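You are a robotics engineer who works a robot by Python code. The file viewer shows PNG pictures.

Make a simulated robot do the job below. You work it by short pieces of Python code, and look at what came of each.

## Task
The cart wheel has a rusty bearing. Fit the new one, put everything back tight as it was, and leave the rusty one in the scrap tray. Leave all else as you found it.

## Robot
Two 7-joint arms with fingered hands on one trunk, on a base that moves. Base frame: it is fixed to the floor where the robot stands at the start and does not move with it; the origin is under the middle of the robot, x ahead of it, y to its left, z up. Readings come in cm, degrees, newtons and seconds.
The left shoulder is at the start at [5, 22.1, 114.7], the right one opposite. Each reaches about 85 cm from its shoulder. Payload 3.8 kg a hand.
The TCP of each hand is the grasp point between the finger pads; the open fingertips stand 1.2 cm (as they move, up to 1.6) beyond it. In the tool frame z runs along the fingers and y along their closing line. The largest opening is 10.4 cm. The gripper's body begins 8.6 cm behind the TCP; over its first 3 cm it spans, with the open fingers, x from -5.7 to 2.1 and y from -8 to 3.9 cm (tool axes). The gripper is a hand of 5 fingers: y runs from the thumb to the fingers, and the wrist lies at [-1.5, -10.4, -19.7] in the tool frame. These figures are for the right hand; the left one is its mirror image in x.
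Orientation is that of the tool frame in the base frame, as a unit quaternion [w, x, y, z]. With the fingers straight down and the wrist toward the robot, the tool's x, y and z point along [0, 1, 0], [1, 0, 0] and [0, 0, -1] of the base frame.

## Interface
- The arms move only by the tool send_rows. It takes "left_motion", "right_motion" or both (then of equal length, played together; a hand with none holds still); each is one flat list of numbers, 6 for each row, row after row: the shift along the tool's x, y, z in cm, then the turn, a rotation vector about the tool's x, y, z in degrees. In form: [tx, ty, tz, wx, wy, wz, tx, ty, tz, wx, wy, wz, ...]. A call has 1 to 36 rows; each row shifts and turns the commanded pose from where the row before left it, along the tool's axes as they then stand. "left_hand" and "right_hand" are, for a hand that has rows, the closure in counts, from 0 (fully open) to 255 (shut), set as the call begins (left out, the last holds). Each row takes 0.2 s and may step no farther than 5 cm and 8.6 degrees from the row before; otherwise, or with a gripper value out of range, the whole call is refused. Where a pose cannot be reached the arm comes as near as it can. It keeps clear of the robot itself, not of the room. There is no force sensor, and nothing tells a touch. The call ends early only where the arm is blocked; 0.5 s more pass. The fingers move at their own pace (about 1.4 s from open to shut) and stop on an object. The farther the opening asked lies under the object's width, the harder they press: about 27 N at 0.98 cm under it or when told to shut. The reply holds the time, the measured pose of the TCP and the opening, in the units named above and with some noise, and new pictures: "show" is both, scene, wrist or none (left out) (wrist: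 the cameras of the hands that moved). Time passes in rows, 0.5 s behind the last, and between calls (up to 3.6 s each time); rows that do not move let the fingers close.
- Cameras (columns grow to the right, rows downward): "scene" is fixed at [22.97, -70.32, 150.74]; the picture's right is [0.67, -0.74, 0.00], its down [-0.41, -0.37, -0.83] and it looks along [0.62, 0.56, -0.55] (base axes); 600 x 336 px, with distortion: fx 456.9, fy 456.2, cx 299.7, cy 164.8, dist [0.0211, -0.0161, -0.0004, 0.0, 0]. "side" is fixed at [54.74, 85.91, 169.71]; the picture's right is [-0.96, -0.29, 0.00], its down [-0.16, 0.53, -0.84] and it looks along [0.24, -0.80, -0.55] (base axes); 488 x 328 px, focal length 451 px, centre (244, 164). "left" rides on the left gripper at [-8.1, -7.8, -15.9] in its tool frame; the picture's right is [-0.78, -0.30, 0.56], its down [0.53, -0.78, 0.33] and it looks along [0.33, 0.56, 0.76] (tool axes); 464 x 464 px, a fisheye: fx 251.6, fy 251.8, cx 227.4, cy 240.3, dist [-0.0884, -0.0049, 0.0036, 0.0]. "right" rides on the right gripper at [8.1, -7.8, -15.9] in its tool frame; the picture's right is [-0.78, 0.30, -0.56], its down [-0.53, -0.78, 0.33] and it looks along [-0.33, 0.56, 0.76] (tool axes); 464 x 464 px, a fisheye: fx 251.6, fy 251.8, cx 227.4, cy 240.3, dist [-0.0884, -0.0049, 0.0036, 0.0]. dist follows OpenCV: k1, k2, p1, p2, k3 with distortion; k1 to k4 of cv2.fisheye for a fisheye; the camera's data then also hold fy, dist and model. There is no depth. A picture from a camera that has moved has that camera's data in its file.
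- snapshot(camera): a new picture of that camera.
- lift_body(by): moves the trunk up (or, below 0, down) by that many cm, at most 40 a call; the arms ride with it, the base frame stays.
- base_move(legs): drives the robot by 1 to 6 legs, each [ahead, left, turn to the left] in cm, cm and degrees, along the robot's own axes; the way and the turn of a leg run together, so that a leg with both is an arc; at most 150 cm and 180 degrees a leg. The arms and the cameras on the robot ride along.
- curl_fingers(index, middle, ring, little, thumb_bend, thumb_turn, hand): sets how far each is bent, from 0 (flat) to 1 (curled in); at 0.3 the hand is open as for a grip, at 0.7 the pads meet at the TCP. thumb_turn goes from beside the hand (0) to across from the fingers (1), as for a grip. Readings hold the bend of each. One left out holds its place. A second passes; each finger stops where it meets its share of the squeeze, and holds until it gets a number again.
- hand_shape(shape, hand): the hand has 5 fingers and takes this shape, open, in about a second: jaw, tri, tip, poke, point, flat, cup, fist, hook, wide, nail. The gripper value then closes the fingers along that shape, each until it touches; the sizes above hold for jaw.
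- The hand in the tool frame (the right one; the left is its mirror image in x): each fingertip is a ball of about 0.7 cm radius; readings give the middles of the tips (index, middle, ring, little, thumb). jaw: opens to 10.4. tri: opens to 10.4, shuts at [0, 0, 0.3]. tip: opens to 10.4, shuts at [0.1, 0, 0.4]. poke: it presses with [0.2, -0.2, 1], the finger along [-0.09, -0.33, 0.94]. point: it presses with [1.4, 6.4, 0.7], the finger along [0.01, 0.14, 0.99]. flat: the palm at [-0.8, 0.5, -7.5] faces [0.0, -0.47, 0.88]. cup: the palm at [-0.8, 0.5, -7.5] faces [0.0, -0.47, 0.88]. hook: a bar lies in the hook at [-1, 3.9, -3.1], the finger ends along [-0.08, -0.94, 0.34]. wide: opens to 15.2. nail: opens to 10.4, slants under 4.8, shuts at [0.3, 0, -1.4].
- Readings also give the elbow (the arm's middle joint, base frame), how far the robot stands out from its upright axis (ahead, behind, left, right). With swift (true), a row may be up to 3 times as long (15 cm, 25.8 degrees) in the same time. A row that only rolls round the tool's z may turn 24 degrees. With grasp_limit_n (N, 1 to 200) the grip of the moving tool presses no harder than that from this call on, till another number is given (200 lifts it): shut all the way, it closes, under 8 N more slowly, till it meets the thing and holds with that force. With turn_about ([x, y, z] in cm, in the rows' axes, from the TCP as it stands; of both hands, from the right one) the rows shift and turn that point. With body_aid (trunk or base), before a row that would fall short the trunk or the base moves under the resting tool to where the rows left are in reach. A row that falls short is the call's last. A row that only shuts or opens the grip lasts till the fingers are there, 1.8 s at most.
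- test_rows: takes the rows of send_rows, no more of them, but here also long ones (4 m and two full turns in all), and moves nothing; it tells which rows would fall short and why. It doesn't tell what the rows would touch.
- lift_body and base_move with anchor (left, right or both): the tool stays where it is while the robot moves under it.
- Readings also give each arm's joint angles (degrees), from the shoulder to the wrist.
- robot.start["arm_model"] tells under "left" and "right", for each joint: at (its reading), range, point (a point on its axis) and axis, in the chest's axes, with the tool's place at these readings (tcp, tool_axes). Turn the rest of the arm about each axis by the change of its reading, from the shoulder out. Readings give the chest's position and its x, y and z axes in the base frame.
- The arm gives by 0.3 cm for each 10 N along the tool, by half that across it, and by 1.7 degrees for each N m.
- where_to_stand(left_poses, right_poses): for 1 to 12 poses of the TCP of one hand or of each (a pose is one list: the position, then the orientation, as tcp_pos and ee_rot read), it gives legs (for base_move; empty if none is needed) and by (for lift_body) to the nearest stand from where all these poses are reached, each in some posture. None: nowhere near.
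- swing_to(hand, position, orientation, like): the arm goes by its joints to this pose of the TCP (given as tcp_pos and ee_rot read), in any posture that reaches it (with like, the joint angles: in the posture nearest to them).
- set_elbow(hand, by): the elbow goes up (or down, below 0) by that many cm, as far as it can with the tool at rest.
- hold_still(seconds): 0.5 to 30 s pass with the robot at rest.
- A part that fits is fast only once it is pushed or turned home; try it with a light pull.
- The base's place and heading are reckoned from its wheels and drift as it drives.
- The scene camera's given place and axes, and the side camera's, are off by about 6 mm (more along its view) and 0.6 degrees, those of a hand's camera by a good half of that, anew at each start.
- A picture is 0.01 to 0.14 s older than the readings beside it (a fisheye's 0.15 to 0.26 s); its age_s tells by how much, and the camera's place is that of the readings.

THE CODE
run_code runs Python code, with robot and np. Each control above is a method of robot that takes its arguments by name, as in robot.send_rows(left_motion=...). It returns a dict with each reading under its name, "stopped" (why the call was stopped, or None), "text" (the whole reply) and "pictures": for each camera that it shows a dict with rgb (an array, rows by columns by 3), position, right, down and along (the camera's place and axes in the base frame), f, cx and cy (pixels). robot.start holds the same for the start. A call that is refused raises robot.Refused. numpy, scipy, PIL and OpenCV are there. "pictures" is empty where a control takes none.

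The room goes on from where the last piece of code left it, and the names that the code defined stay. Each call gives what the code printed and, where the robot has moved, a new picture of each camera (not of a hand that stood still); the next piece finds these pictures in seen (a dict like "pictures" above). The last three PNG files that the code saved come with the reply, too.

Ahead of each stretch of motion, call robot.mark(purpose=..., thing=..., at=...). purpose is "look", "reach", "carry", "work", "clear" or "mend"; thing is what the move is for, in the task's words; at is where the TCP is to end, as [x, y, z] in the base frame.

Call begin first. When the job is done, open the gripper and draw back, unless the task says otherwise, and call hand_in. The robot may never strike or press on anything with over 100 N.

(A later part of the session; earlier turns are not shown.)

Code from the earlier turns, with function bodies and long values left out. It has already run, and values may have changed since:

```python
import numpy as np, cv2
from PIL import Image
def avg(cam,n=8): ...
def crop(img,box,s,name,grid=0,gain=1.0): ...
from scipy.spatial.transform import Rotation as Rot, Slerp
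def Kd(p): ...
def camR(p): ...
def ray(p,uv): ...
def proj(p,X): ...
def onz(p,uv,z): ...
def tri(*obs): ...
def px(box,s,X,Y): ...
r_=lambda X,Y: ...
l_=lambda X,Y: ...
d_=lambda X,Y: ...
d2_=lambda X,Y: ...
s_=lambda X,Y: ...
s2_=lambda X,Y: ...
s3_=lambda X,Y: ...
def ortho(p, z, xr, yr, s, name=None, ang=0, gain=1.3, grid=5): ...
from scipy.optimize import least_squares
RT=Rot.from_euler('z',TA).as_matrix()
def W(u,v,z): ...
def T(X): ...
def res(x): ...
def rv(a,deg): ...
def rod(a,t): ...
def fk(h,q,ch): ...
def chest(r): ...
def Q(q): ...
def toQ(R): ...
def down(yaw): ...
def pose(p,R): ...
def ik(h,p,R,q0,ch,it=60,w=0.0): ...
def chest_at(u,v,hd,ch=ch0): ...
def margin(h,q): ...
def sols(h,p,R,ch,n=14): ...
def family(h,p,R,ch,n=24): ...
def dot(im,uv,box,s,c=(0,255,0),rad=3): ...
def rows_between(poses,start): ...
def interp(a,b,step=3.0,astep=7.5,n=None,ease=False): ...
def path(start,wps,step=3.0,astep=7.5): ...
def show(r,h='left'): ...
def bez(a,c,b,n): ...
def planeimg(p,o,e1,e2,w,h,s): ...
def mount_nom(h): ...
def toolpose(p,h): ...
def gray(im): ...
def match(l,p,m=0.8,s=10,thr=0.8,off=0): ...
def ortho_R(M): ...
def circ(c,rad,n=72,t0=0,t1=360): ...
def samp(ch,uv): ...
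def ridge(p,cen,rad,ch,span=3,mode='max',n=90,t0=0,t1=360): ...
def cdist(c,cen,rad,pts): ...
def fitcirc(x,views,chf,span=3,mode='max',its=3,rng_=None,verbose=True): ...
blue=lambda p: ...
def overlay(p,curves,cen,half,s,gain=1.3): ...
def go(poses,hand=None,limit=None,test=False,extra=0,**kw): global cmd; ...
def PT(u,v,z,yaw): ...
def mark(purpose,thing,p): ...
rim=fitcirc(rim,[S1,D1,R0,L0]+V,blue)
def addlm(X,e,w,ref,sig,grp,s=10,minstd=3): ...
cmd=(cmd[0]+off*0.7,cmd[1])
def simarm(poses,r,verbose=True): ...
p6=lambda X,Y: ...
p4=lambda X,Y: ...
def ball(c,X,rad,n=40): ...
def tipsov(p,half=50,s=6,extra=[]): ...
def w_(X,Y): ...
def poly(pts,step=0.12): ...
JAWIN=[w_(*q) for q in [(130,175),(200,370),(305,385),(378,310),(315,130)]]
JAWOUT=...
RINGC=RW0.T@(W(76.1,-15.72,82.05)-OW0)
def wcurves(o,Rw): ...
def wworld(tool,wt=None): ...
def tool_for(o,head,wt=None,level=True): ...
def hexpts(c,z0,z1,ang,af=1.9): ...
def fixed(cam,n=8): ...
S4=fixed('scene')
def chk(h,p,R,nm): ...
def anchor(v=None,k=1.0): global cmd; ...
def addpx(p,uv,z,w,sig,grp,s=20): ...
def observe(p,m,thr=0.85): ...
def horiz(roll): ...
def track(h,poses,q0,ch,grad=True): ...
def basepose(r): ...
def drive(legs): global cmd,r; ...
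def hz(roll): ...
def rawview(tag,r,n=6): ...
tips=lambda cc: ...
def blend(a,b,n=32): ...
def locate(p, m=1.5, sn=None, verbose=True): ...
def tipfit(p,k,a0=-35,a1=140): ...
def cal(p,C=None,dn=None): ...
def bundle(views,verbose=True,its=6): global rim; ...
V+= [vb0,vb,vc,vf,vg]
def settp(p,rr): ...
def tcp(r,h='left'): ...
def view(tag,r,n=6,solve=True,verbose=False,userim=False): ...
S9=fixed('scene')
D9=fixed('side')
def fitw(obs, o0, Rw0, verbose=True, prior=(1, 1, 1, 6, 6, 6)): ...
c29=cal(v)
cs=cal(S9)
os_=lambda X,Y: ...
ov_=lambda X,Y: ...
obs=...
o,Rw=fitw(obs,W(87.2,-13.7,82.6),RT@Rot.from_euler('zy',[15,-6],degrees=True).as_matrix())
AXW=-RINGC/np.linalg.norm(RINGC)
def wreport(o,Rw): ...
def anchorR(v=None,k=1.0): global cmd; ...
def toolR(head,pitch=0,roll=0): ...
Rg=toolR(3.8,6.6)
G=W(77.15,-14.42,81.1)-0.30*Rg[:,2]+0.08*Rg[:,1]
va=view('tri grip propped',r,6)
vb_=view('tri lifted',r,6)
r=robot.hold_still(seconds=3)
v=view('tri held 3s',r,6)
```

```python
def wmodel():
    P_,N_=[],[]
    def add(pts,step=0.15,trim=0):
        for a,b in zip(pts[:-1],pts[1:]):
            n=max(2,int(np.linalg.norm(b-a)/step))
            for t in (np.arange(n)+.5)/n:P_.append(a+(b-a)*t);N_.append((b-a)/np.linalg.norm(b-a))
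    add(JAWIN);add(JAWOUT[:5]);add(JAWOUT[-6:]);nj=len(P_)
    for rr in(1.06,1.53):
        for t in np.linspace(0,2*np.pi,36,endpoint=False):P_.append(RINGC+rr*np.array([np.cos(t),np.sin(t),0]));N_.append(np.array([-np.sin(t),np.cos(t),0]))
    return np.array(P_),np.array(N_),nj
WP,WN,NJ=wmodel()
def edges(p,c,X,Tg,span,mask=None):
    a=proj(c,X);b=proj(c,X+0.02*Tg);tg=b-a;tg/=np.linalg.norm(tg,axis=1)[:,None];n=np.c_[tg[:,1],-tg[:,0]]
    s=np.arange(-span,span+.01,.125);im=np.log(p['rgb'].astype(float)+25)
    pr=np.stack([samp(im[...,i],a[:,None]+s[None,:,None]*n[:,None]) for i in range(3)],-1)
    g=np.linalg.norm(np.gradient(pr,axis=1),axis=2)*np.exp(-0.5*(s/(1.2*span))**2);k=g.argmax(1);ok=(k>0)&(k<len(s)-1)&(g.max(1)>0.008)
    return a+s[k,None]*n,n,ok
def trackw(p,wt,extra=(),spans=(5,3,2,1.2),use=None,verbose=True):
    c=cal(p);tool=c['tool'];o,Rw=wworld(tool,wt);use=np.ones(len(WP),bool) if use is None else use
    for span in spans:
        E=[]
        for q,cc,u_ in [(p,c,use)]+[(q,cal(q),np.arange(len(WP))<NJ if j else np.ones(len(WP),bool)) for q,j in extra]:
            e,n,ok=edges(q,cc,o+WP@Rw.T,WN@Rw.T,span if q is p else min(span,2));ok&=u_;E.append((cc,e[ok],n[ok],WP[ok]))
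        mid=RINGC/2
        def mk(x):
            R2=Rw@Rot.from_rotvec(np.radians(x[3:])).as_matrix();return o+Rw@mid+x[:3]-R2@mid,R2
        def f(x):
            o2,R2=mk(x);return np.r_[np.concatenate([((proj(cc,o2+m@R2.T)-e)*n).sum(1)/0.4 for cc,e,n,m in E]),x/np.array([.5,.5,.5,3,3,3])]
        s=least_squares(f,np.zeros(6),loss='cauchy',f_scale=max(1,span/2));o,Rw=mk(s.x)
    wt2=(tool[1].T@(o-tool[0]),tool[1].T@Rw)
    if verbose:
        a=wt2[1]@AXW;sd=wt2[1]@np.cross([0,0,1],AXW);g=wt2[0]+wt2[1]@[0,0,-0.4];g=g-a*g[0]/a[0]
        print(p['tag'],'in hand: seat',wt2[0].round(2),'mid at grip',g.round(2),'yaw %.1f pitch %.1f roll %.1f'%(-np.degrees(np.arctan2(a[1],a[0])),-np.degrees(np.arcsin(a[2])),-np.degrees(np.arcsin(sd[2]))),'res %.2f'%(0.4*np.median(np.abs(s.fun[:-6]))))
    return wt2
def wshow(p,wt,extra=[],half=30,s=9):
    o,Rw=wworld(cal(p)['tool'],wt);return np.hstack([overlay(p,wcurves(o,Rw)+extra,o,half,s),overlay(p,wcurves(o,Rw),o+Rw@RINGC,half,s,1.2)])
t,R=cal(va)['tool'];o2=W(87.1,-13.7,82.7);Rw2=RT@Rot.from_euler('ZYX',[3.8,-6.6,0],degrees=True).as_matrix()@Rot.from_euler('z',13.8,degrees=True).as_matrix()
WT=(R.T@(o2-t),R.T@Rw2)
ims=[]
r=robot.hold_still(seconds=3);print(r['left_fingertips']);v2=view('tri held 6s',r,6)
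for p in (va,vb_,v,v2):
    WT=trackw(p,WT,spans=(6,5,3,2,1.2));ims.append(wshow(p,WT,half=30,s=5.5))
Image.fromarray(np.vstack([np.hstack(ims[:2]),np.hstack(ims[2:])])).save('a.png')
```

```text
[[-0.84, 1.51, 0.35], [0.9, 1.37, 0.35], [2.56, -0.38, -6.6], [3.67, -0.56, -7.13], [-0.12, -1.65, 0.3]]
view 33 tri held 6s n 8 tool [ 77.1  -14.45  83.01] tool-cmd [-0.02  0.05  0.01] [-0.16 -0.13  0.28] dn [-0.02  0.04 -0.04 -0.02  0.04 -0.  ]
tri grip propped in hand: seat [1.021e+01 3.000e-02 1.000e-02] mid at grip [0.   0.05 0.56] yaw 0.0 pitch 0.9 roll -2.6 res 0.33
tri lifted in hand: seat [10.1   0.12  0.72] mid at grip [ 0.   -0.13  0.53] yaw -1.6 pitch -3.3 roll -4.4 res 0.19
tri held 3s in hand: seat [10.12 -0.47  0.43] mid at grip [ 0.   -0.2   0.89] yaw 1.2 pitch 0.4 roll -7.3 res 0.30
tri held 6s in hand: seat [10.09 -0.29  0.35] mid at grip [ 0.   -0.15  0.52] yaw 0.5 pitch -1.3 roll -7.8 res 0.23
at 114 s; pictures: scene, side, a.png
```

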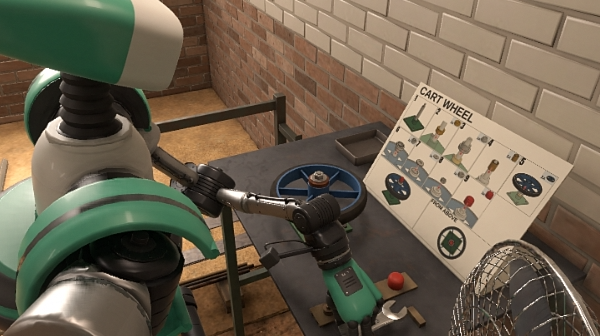

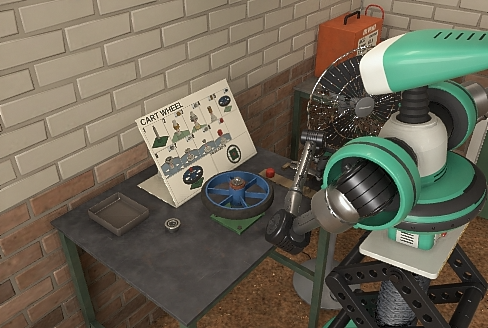

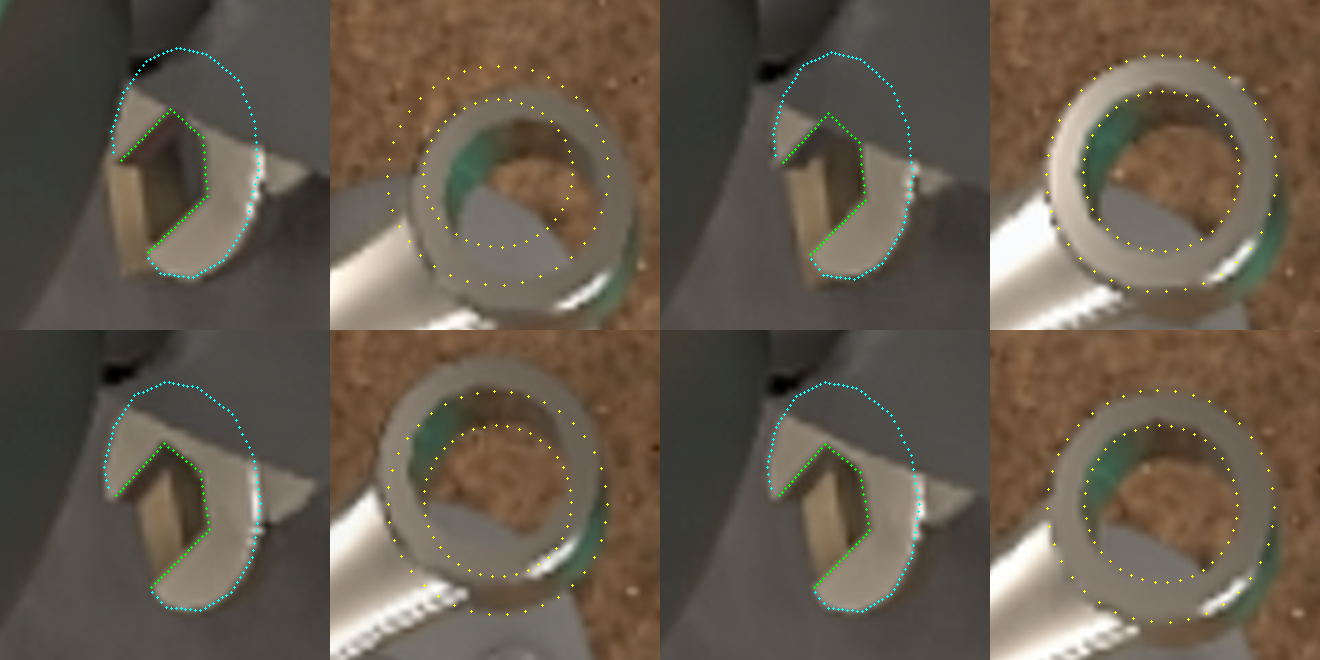

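```python
def coarse(p,c,X,Tg,rad=9):
    im=cv2.GaussianBlur(np.log(p['rgb'].astype(np.float32)+25),(0,0),0.7);gx=cv2.Sobel(im,cv2.CV_32F,1,0);gy=cv2.Sobel(im,cv2.CV_32F,0,1)
    a=proj(c,X);tg=proj(c,X+0.02*Tg)-a;tg/=np.linalg.norm(tg,axis=1)[:,None];n=np.c_[tg[:,1],-tg[:,0]];best=(-1,None)
    for dx in np.arange(-rad,rad+.1,.5):
        for dy in np.arange(-rad,rad+.1,.5):
            q=np.clip(np.round(a+[dx,dy]).astype(int),0,[im.shape[1]-1,im.shape[0]-1]);g=np.linalg.norm(gx[q[:,1],q[:,0]]*n[:,:1]+gy[q[:,1],q[:,0]]*n[:,1:],axis=1)
            sc=np.minimum(g,0.6).mean()
            if sc>best[0]:best=(sc,np.array([dx,dy]))
    return best[1]
def trackw2(p,wt,extra=(),rad=9,use=None):
    c=cal(p);o,Rw=wworld(c['tool'],wt);X=o+WP@Rw.T;Tg=WN@Rw.T
    dj=coarse(p,c,X[:NJ],Tg[:NJ],rad);dr=coarse(p,c,X[NJ:],Tg[NJ:],rad)
    o,Rw=fitw([(c,np.zeros(3),proj(c,o)[0]+dj),(c,RINGC,proj(c,o+Rw@RINGC)[0]+dr)],o,Rw,False,(.5,.5,.5,1,3,3))
    t,R=c['tool'];return trackw(p,(R.T@(o-t),R.T@Rw),extra,(2,1.5,1.2),use)
ims=[]
for p in (va,vb_,v,v2):
    w_t=trackw2(p,WT);ims.append(wshow(p,w_t,half=30,s=5.5))
Image.fromarray(np.vstack([np.hstack(ims[:2]),np.hstack(ims[2:])])).save('a.png')
d=np.abs(v['rgb'].astype(int)-v2['rgb'])*5;crop(np.clip(d,0,255).astype(np.uint8),(125,170,385,380),4,'b.png')
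S9=fixed('scene');WT=trackw2(v2,w_t,[(S9,True)])
o,Rw=wworld(cal(v2)['tool']);wreport(o,Rw)
Image.fromarray(overlay(S9,wcurves(o,Rw),o,18,20)).save('c.png')
```

```text
tri grip propped in hand: seat [ 1.018e+01  1.000e-02 -1.000e-02] mid at grip [ 0.   -0.29  0.39] yaw -1.8 pitch 0.0 roll -3.6 res 0.28
tri lifted in hand: seat [10.1   0.12  0.72] mid at grip [ 0.   -0.13  0.53] yaw -1.6 pitch -3.3 roll -4.4 res 0.19
tri held 3s in hand: seat [10.05 -0.49  0.36] mid at grip [ 0.   -0.14  0.53] yaw 1.7 pitch -1.3 roll -7.3 res 0.22
tri held 6s in hand: seat [10.09 -0.29  0.35] mid at grip [ 0.   -0.16  0.51] yaw 0.4 pitch -1.3 roll -7.8 res 0.23
tri held 6s in hand: seat [10.11 -0.27  0.39] mid at grip [ 0.   -0.19  0.48] yaw 0.3 pitch -1.7 roll -5.5 res 0.30
seat [ 87.15 -13.56  83.77] ring [ 67.14 -14.89  82.1 ] heading 3.8 pitch 4.7 roll(left up) -5.6 slot 17.5
at 114 s; pictures: a.png, b.png, c.png
```

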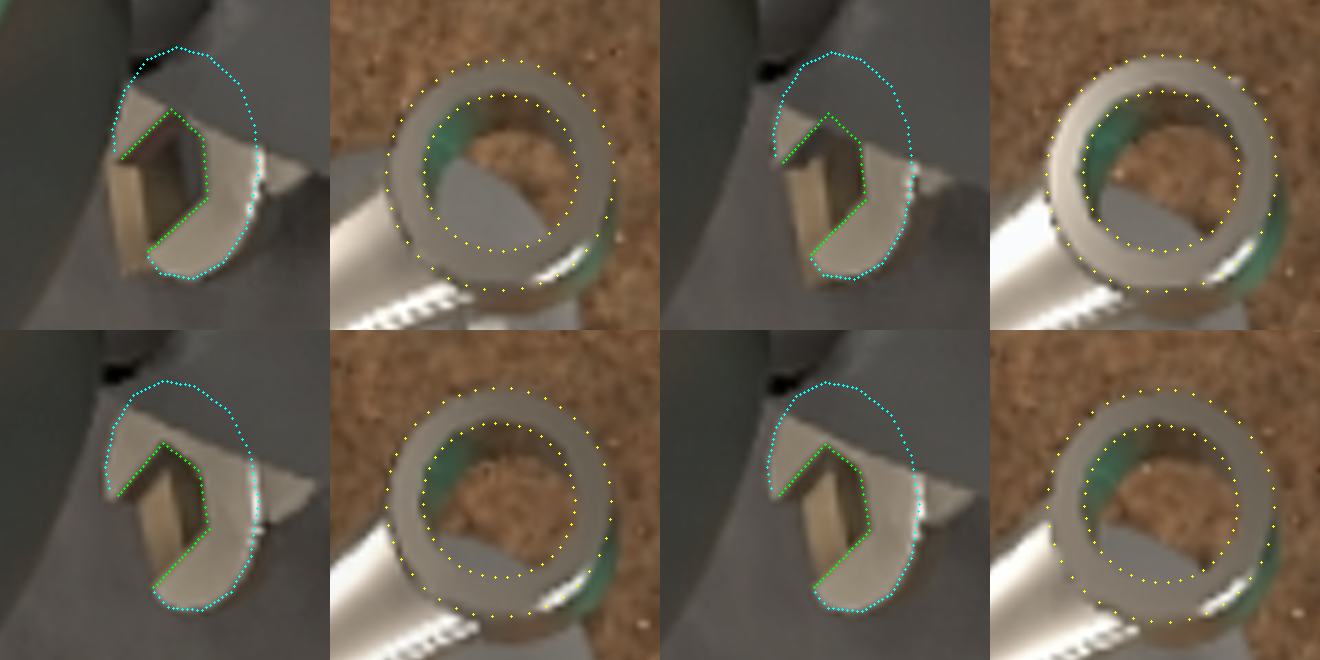

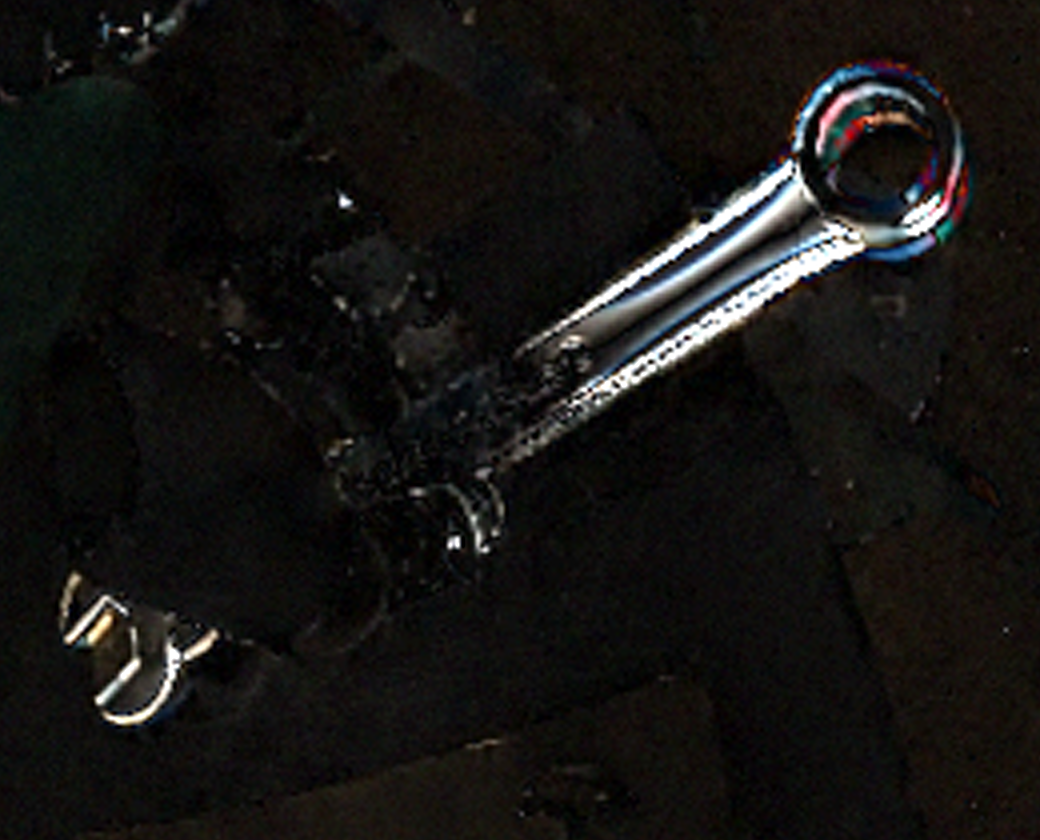

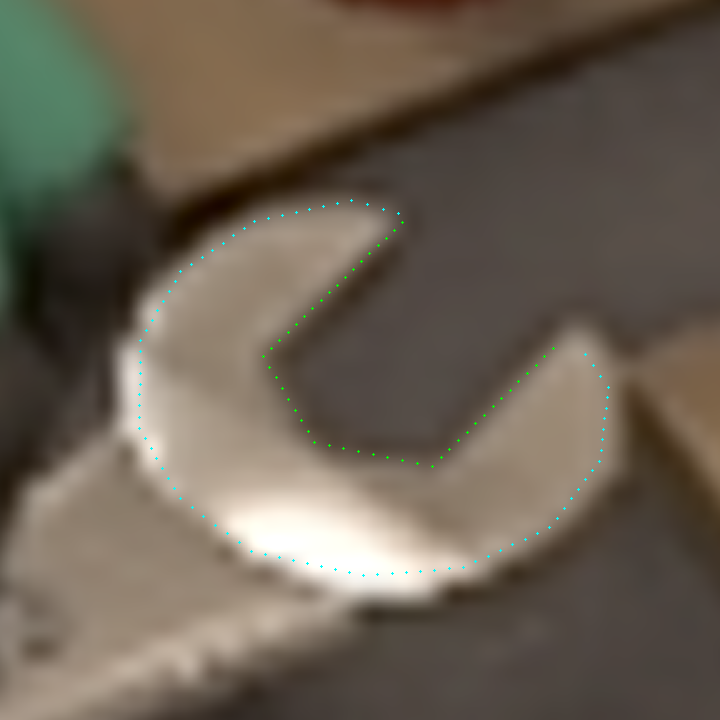

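```python
AX=rim[:2].copy();print(rim)
def nutcurves(c,ang,zb=93.28,zt=94.33): return hexpts(c,zb,zt,ang)+[circ(W(*c,zb),1.8),circ(W(*c,zb-0.35),2.25)]
ims=[overlay(p,nutcurves(AX,0),W(*AX,93.6),h,480/(2*h)) for p,h in [(V[3],24),(V[8],20),(S4,12)]]
ims2=[overlay(p,[],W(*AX,93.6),h,480/(2*h)) for p,h in [(V[3],24),(V[8],20),(S4,12)]]
Image.fromarray(np.vstack([np.hstack(ims),np.hstack(ims2)])).save('a.png')
Image.fromarray(np.hstack([ortho(cal(p),94.3,(AX[0]-2.5,AX[0]+2.5),(AX[1]-2.5,AX[1]+2.5),90,ang=-22.5,grid=1)[:450,:450] for p in (V[3],V[8],S4)])).save('b.png')
```

```text
[87.64666035 17.25951095 90.56005466  9.21128374]
at 114 s; pictures: a.png, b.png
```

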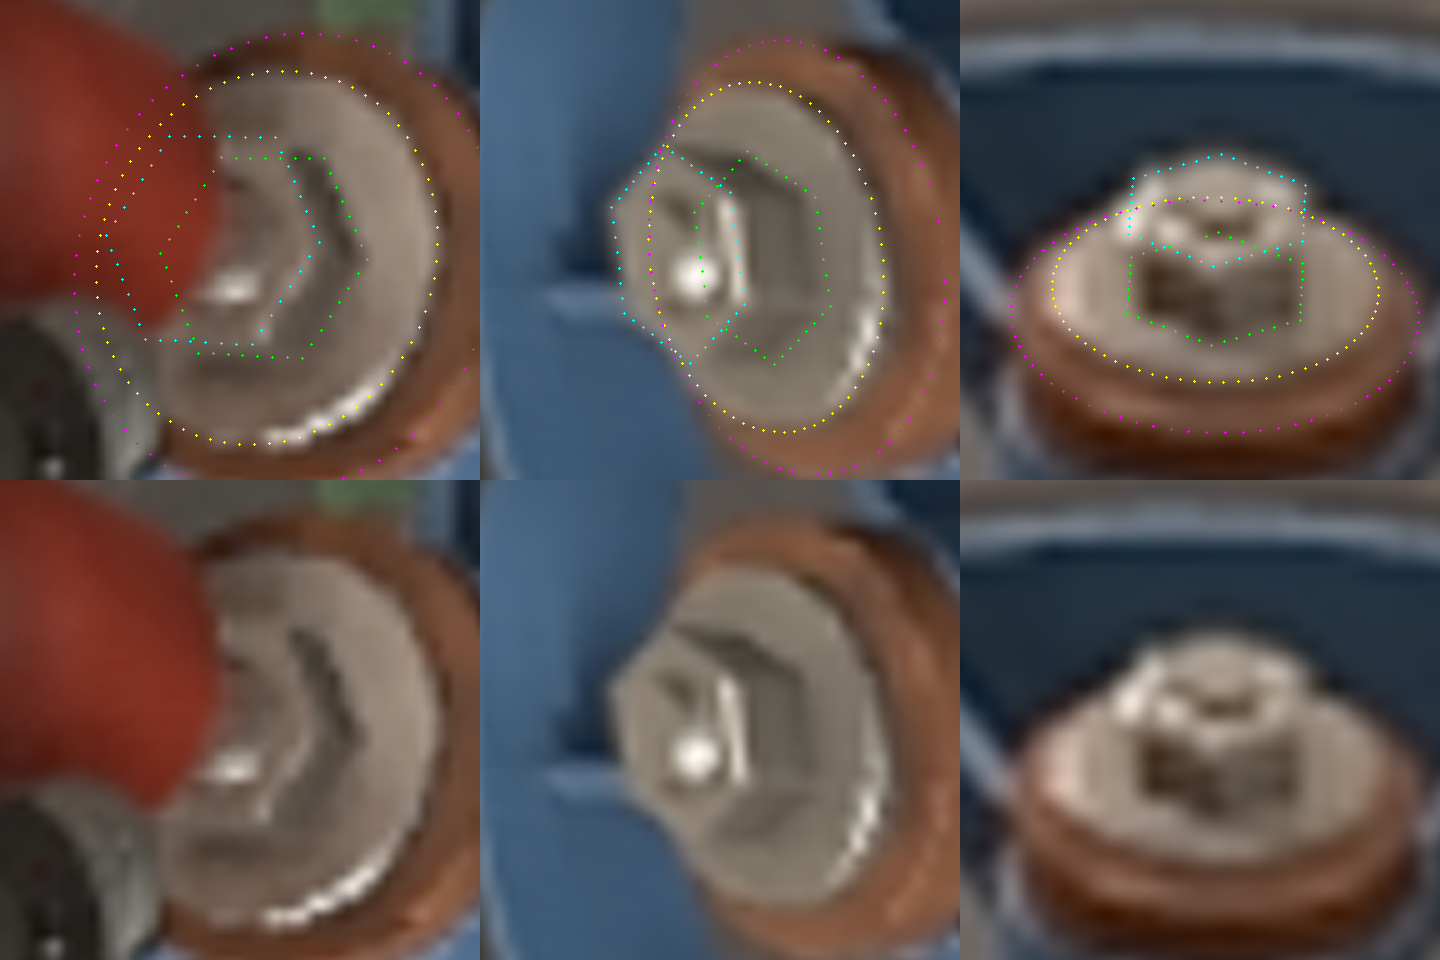

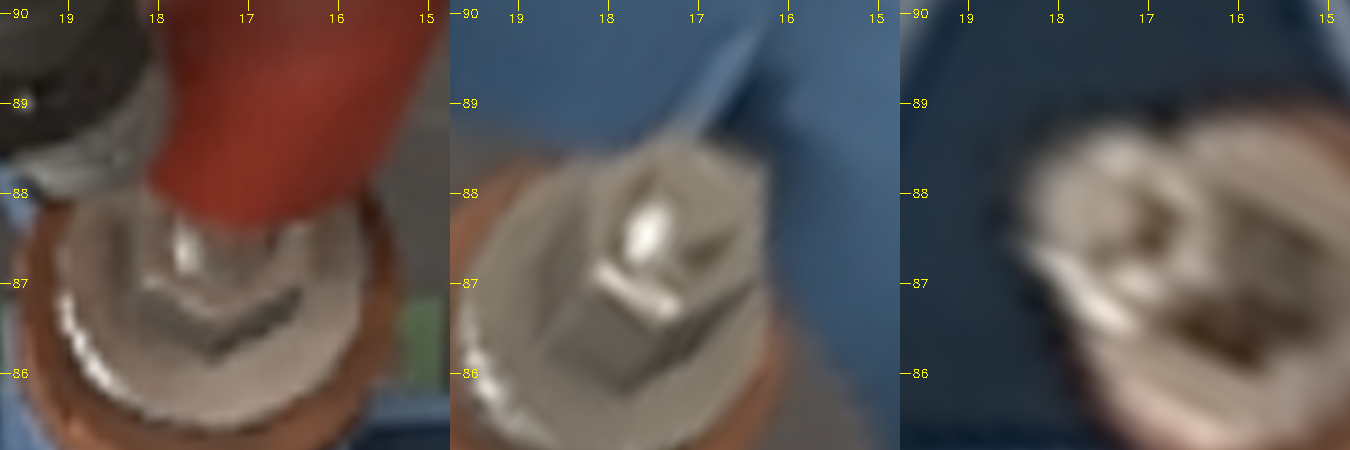

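```python
def unbias(wt,deg=3.0):
    Rb_=Rot.from_rotvec(AXW*np.radians(deg)).as_matrix();return (wt[0],wt[1]@Rb_)
anchorR(v2,0.8)
wt=unbias(WT);print(-np.degrees(np.arcsin((wt[1]@np.cross([0,0,1],AXW))[2])))
pre=tool_for(W(AX[0]-3.0,AX[1],95.3),0,wt);print(T(pre[0]),RT.T@pre[1][:,2])
ps=path(cmd,[(cmd[0]+W(0,0.3,3.0),cmd[1],1.2)])
ps+=bez(ps[-1],W(76,-9,99),pre,18)
print([T(wworld(p,wt)[0]).round(1).tolist() for p in ps]);go(ps,test=True);simarm(ps,r)
mark('carry','wrench to the nut',pre[0])
r=go(ps)
v=view('wrench before nut',r,8,userim=True);S9=fixed('scene')
WT=trackw2(v,WT,[(S9,True)]);o,Rw=wworld(cal(v)['tool']);wreport(o,Rw)
Image.fromarray(np.vstack([wshow(v,WT,nutcurves(AX,0)[:2],30,9),np.hstack([overlay(S9,wcurves(o,Rw)+nutcurves(AX,0)[:2],o,18,15),overlay(v,[],o,30,9)])])).save('a.png')
```

```text
-2.4851696409303785
[74.76688195 19.44501786 95.37128551] [ 0.03959385  0.03494246 -0.9986047 ]
[[87.1, -13.5, 84.8], [87.1, -13.4, 85.8], [87.1, -13.3, 86.8], [87.0, -12.8, 88.1], [86.9, -12.2, 89.4], [86.8, -11.4, 90.5], [86.7, -10.5, 91.6], [86.6, -9.5, 92.5], [86.5, -8.3, 93.3], [86.3, -6.9, 94.1], [86.2, -5.5, 94.7], [86.1, -3.8, 95.2], [85.9, -2.1, 95.6], [85.8, -0.2, 95.9], [85.6, 1.9, 96.2], [85.5, 4.1, 96.3], [85.3, 6.4, 96.3], [85.2, 8.9, 96.2], [85.0, 11.6, 96.0], [84.8, 14.3, 95.7], [84.6, 17.3, 95.3]]
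21 rows: every row is in reach
min forearm-axis clearance (np.float64(9.7), 0, array([65., 25., 92.]), array([ 45.,   4., -61., 104.,  41., -78., -16.])) end q [  31.   44.  -11.  129.   93. -106.  -46.] elbow [57. 45. 96.] err 0.00
t 118.9 stopped None | tcp(uvz) [74.79 19.54 95.26] yaw -104.3 z [ 0.04   0.027 -0.999] | w 0.0 | q [36.1, 54.3, -19.0, 129.5, 99.3, -95.5, -46.8] elbow [ 57.  49. 100.]
   read-cmd [ 0.02  0.1  -0.11] [-0.43  0.13  0.25] tips [[-0.94, 0.22, 0.36], [0.94, 0.21, 0.27], [2.55, -0.54, -6.55], [3.67, -0.56, -7.13], [0.01, -0.32, 0.22]]
view 34 wrench before nut n 11 tool [74.74 19.36 95.36] tool-cmd [-0.03 -0.08 -0.02] [-0.35  0.43 -0.19] dn [-0.06 -0.17  0.07  0.04  0.3  -0.4 ]
wrench before nut in hand: seat [ 9.82 -0.93  0.42] mid at grip [ 0.   -0.78 -0.13] yaw 0.6 pitch -5.5 roll -6.8 res 0.43
seat [84.51 17.92 95.34] ring [64.95 22.48 96.5 ] heading -13.1 pitch -3.3 roll(left up) -4.7 slot 0.6
at 119 s; pictures: scene, left, side, a.png
```

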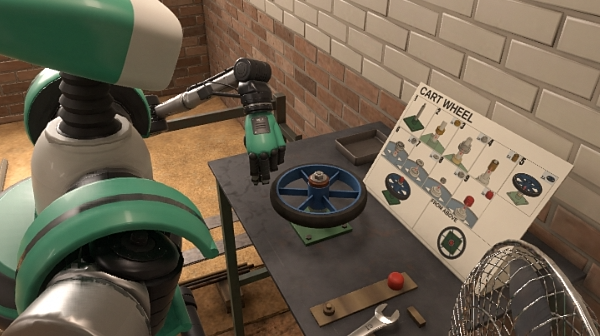

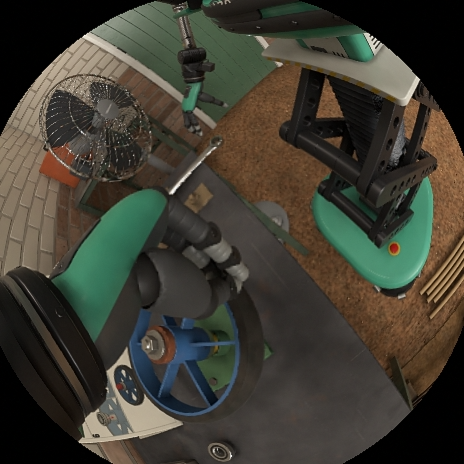

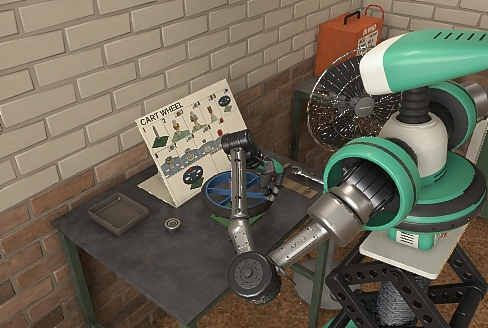

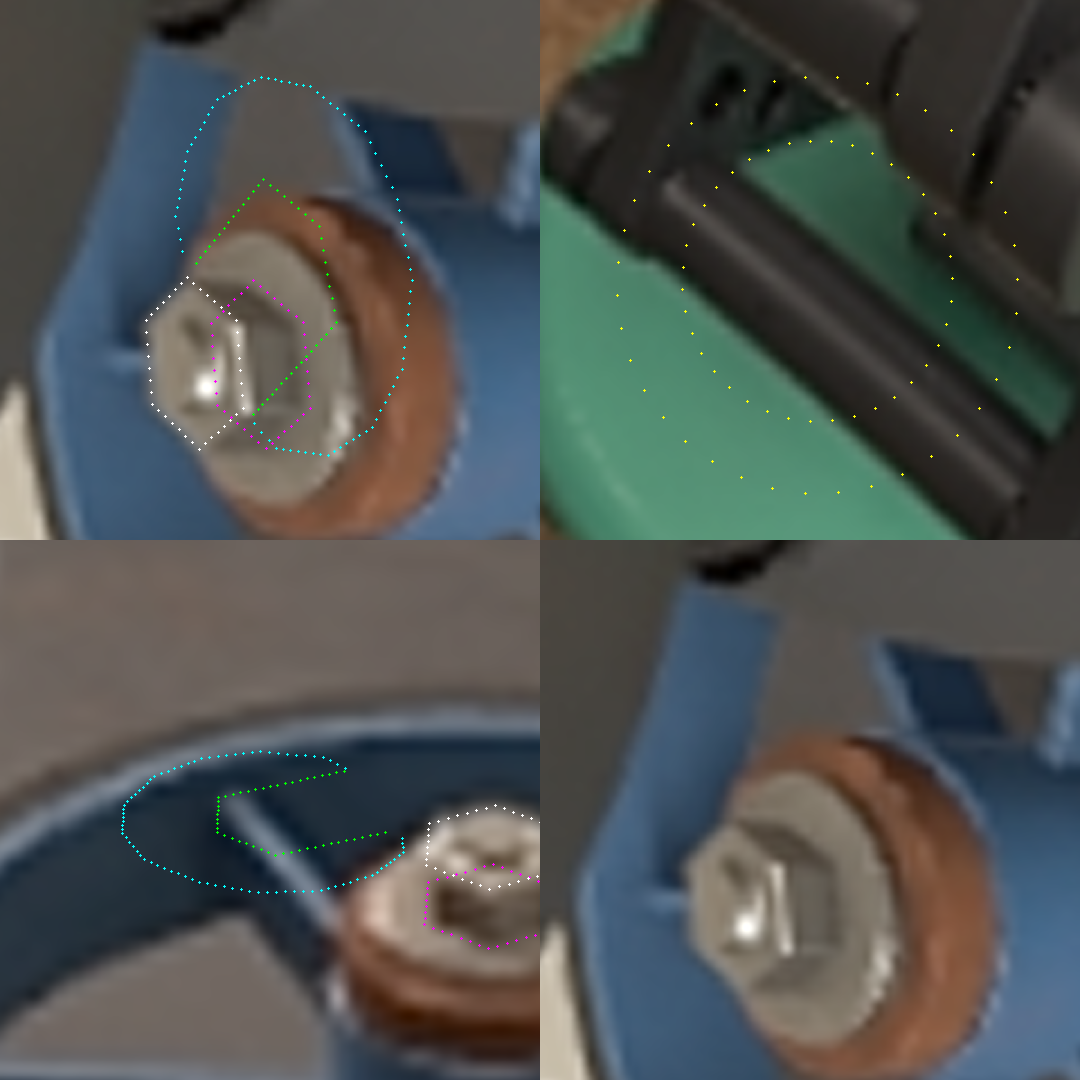

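```python
D9=fixed('side')
Image.fromarray(np.hstack([ortho(cal(p),81.5,(60,96),(-24,-4),24,ang=-22.5,grid=2) for p in (S9,v,D9)])).save('a.png')
Image.fromarray(np.hstack([crop(S9['rgb'],(330,280,440,336),6,None,10,1.3)[:330],crop(v['rgb'],(150,125,260,180),6,None,10,1.3)[:330]])).save('b.png')
Rv=avg('right',6);Image.fromarray(crop(Rv['rgb'],(60,0,290,110),5,None,10,1.4)).save('c.png')
```

```text
at 119 s; pictures: a.png, b.png, c.png
```

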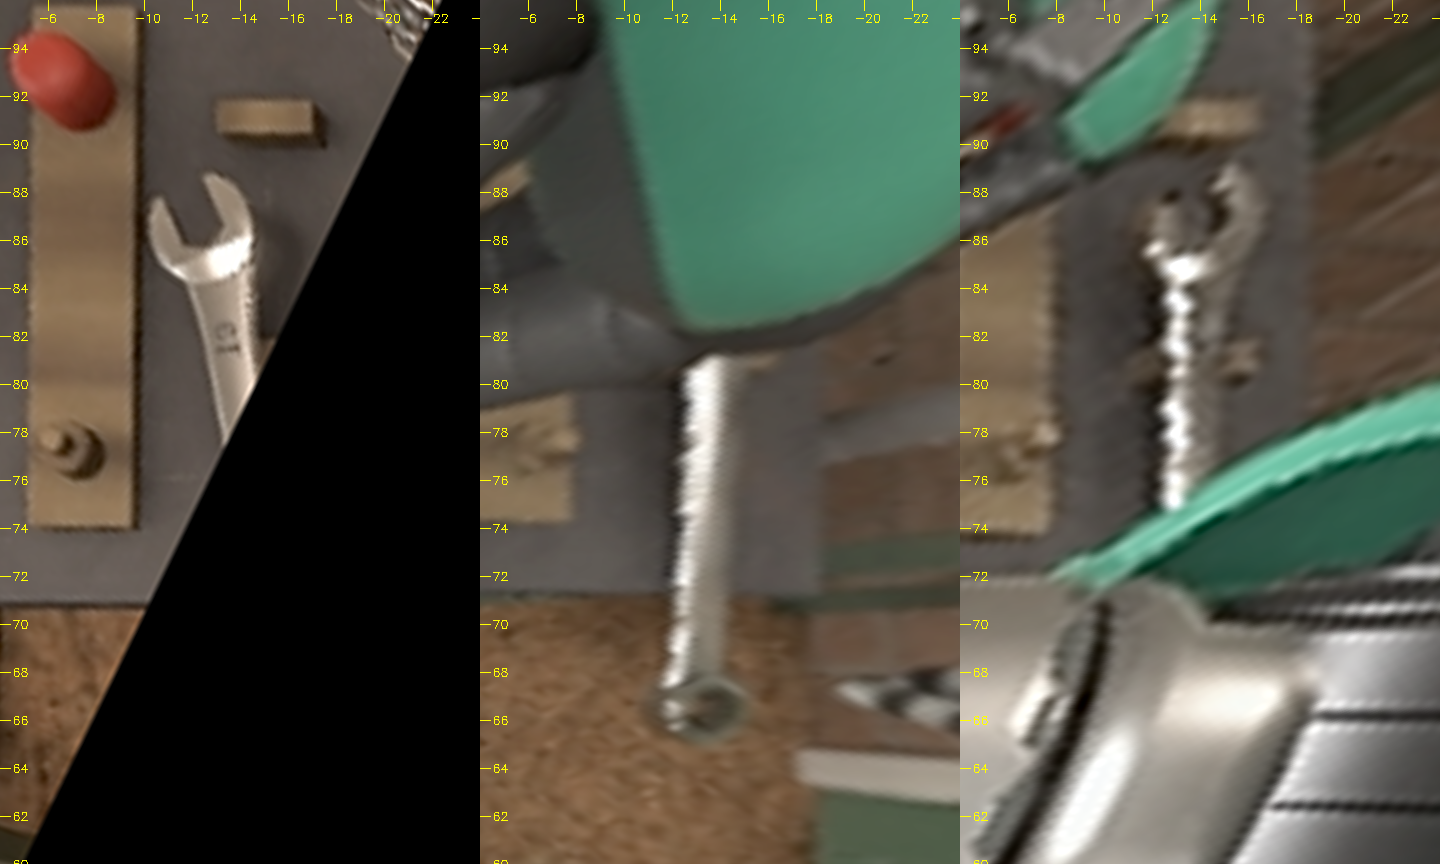

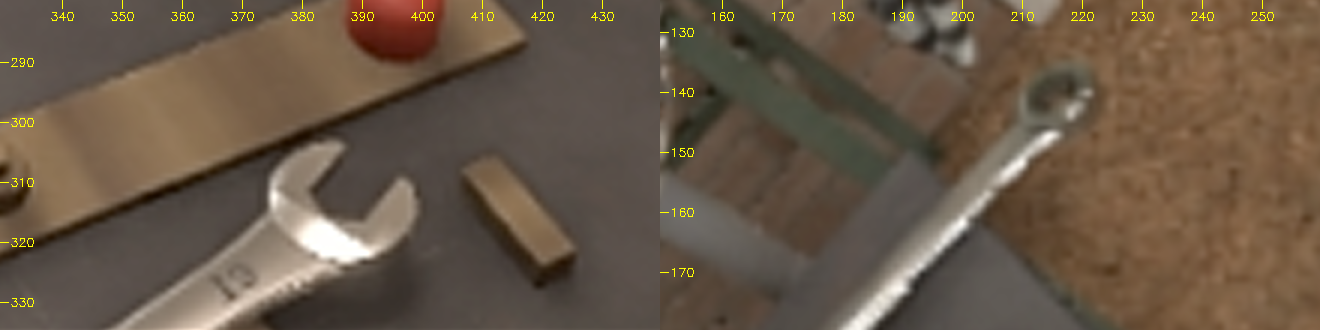

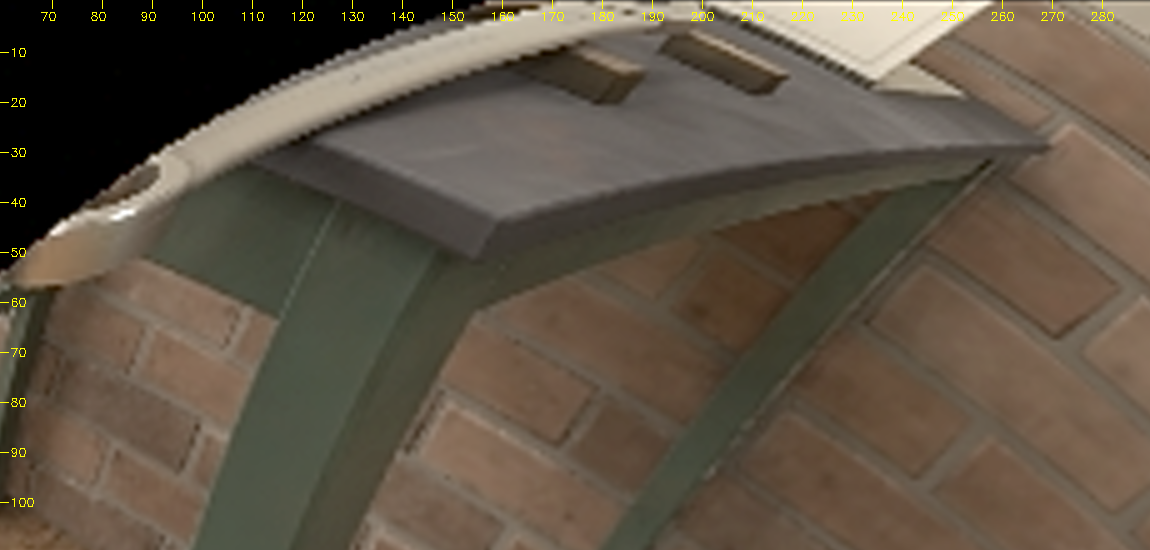

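```python
anchorR(v,0.7)
tg=(W(76.6,-14.4,83.6),toolR(3,5))
ps=bez(cmd,W(74,-13,97),tg,14)
go(ps,test=True);simarm(ps,r)
mark('mend','dropped wrench: put it back on both blocks',W(76.6,-14.4,81.4))
r=go(ps,hand=166)
v=view('tri over propped 2',r);S9=fixed('scene')
t,R=cal(v)['tool'];o2=W(86.2,-13.3,82.55);Rw2=RT@Rot.from_euler('ZYX',[4.5,-6.6,0],degrees=True).as_matrix()@Rot.from_euler('z',13.8,degrees=True).as_matrix()
wt=trackw2(v,(R.T@(o2-t),R.T@Rw2),[(S9,True)]);o,Rw=wworld((t,R),wt);wreport(o,Rw);print('mid at 10.2',T(o+Rw@(RINGC+10.2*AXW+[0,0,-0.4])).round(2))
Image.fromarray(np.vstack([wshow(v,wt,[],30,9),np.hstack([overlay(S9,wcurves(o,Rw),o,18,15),overlay(v,[],t,90,3)])])).save('a.png')
```

```text
14 rows: every row is in reach
min forearm-axis clearance (np.float64(9.1), 13, array([67., 26., 94.]), array([ 51.,   7., -66., 103.,  47., -73., -11.])) end q [ 51.   7. -66. 103.  47. -73. -11.] elbow [67. 26. 94.] err 0.00
t 122.2 stopped None | tcp(uvz) [ 76.5  -14.28  83.62] yaw -87.3 z [ 0.084  0.007 -0.996] | w 3.49 | q [51.2, 6.5, -66.7, 102.7, 46.7, -73.3, -11.1] elbow [67. 26. 94.]
   read-cmd [-0.1   0.12  0.02] [ 0.14 -0.15  0.36] tips [[-0.96, 2.47, 0.42], [0.99, 2.51, 0.35], [2.54, -0.73, -5.61], [3.66, -0.83, -6.15], [-0.01, -2.55, 0.34]]
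view 35 tri over propped 2 n 11 tool [ 76.4  -14.22  83.63] tool-cmd [-0.2   0.18  0.03] [ 0.34 -0.4   0.65] dn [-0.07  0.06  0.04  0.17 -0.32  0.32]
tri over propped 2 in hand: seat [ 9.71 -0.94  1.95] mid at grip [ 0.   -0.15  2.66] yaw 4.5 pitch 1.8 roll -3.6 res 0.22
seat [ 86.19 -12.86  82.47] ring [ 66.34 -15.26  80.21] heading 6.9 pitch 6.5 roll(left up) -3.5 slot 20.7
mid at 10.2 [ 76.45 -14.06  80.96]
at 122 s; pictures: scene, left, side, a.png
```

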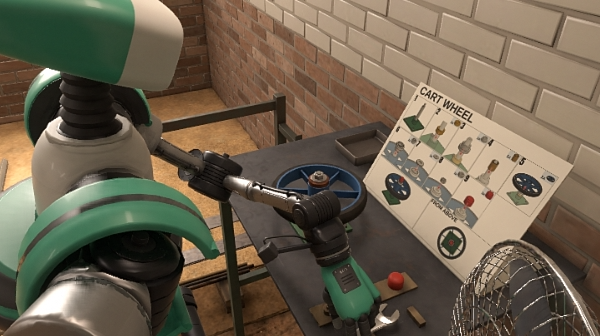

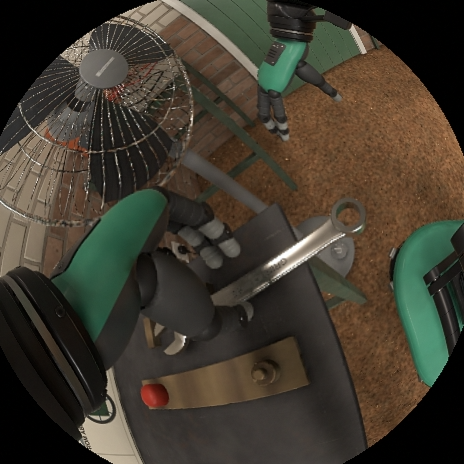

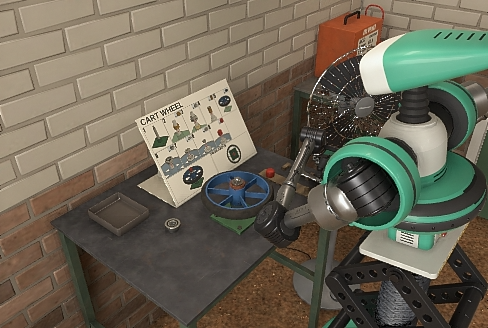

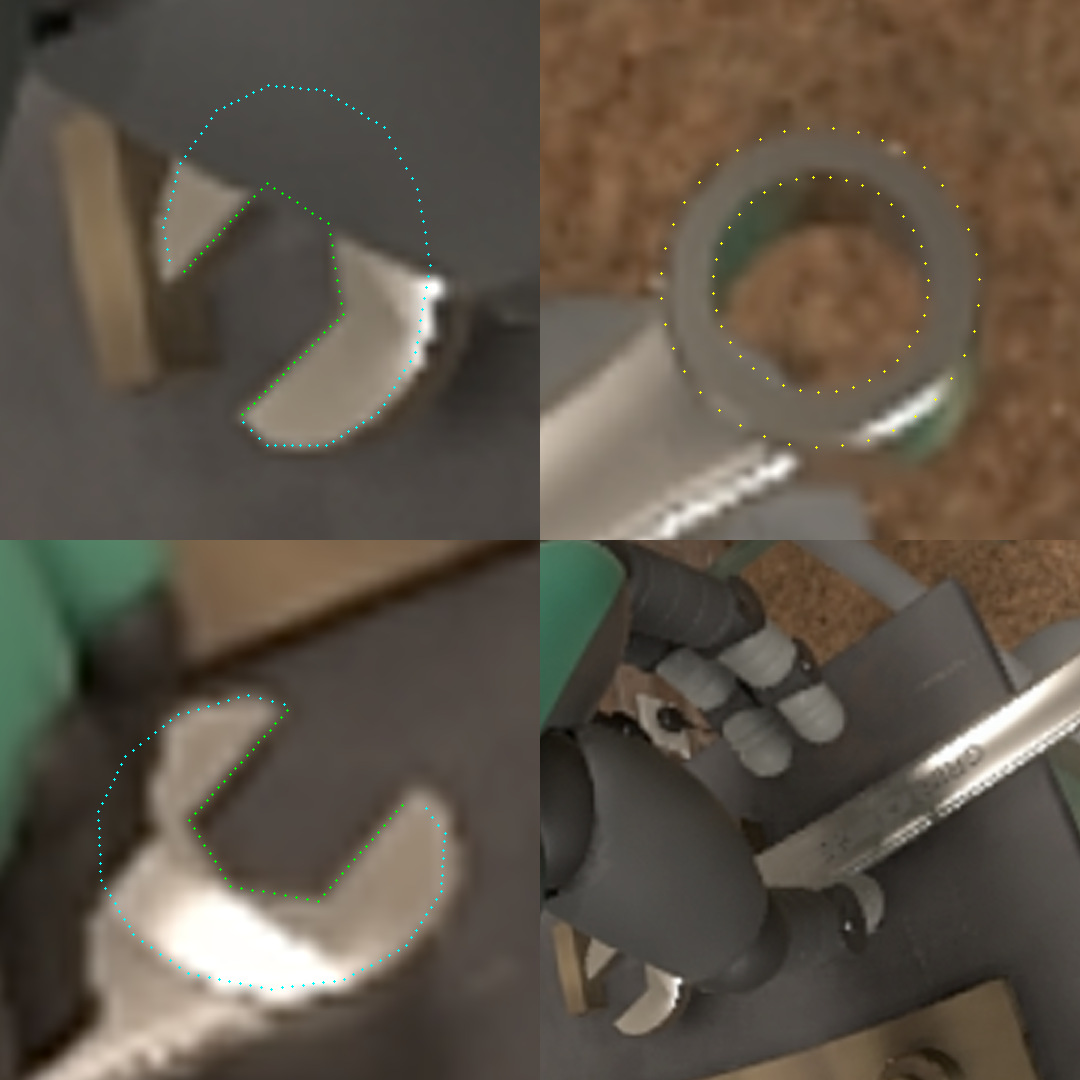

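```python
anchorR(v,0.6)
RC=o+Rw@(RINGC+[0,0,-0.55]);print(T(RC))
Rg=toolR(5,2)
G=RC-0.33*Rg[:,2]+0.2*Rg[:,1]
ps=bez(cmd,G+[0,0,4.5],(G+[0,0,2.2],Rg),6)+path((G+[0,0,2.2],Rg),[(G,Rg)],0.75)
go(ps,test=True)
mark('mend','dropped wrench: take its ring',G)
r=go(ps[:6],hand=140)
v=view('over ring 2',r)
wt=trackw2(v,(cal(v)['tool'][1].T@(o-cal(v)['tool'][0]),cal(v)['tool'][1].T@Rw),[],rad=4,use=np.arange(len(WP))>=NJ)
o3,Rw3=wworld(cal(v)['tool'],wt);wreport(o3,Rw3)
Image.fromarray(tipsov(v,55,8,[wcurves(o,Rw)[2]])).save('a.png')
```

```text
[ 66.40535616 -15.28221836  79.66195367]
9 rows: every row is in reach
t 123.7 stopped None | tcp(uvz) [ 66.35 -15.68  81.92] yaw -85.2 z [ 0.037 -0.001 -0.999] | w 4.39 | q [43.6, 6.0, -74.8, 113.6, 35.1, -75.8, 2.9] elbow [64. 26. 91.]
   read-cmd [-0.06 -0.2  -0.27] [-0.24  0.12  0.16] tips [[-0.94, 2.99, 0.36], [0.95, 2.97, 0.41], [2.54, -0.73, -5.61], [3.66, -0.83, -6.15], [0.03, -3.12, 0.33]]
view 36 over ring 2 n 11 tool [ 66.32 -15.58  82.02] tool-cmd [-0.09 -0.1  -0.17] [-0.11  0.08  0.29] dn [ 0.04  0.03  0.08  0.05 -0.01  0.09]
over ring 2 in hand: seat [20.   -1.12  0.78] mid at grip [ 0.   -0.35  2.27] yaw 2.2 pitch 3.1 roll -1.4 res 0.28
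seat [ 86.17 -12.82  81.97] ring [ 66.28 -15.23  80.14] heading 6.9 pitch 5.2 roll(left up) -1.6 slot 20.7
at 124 s; pictures: scene, left, side, a.png
```

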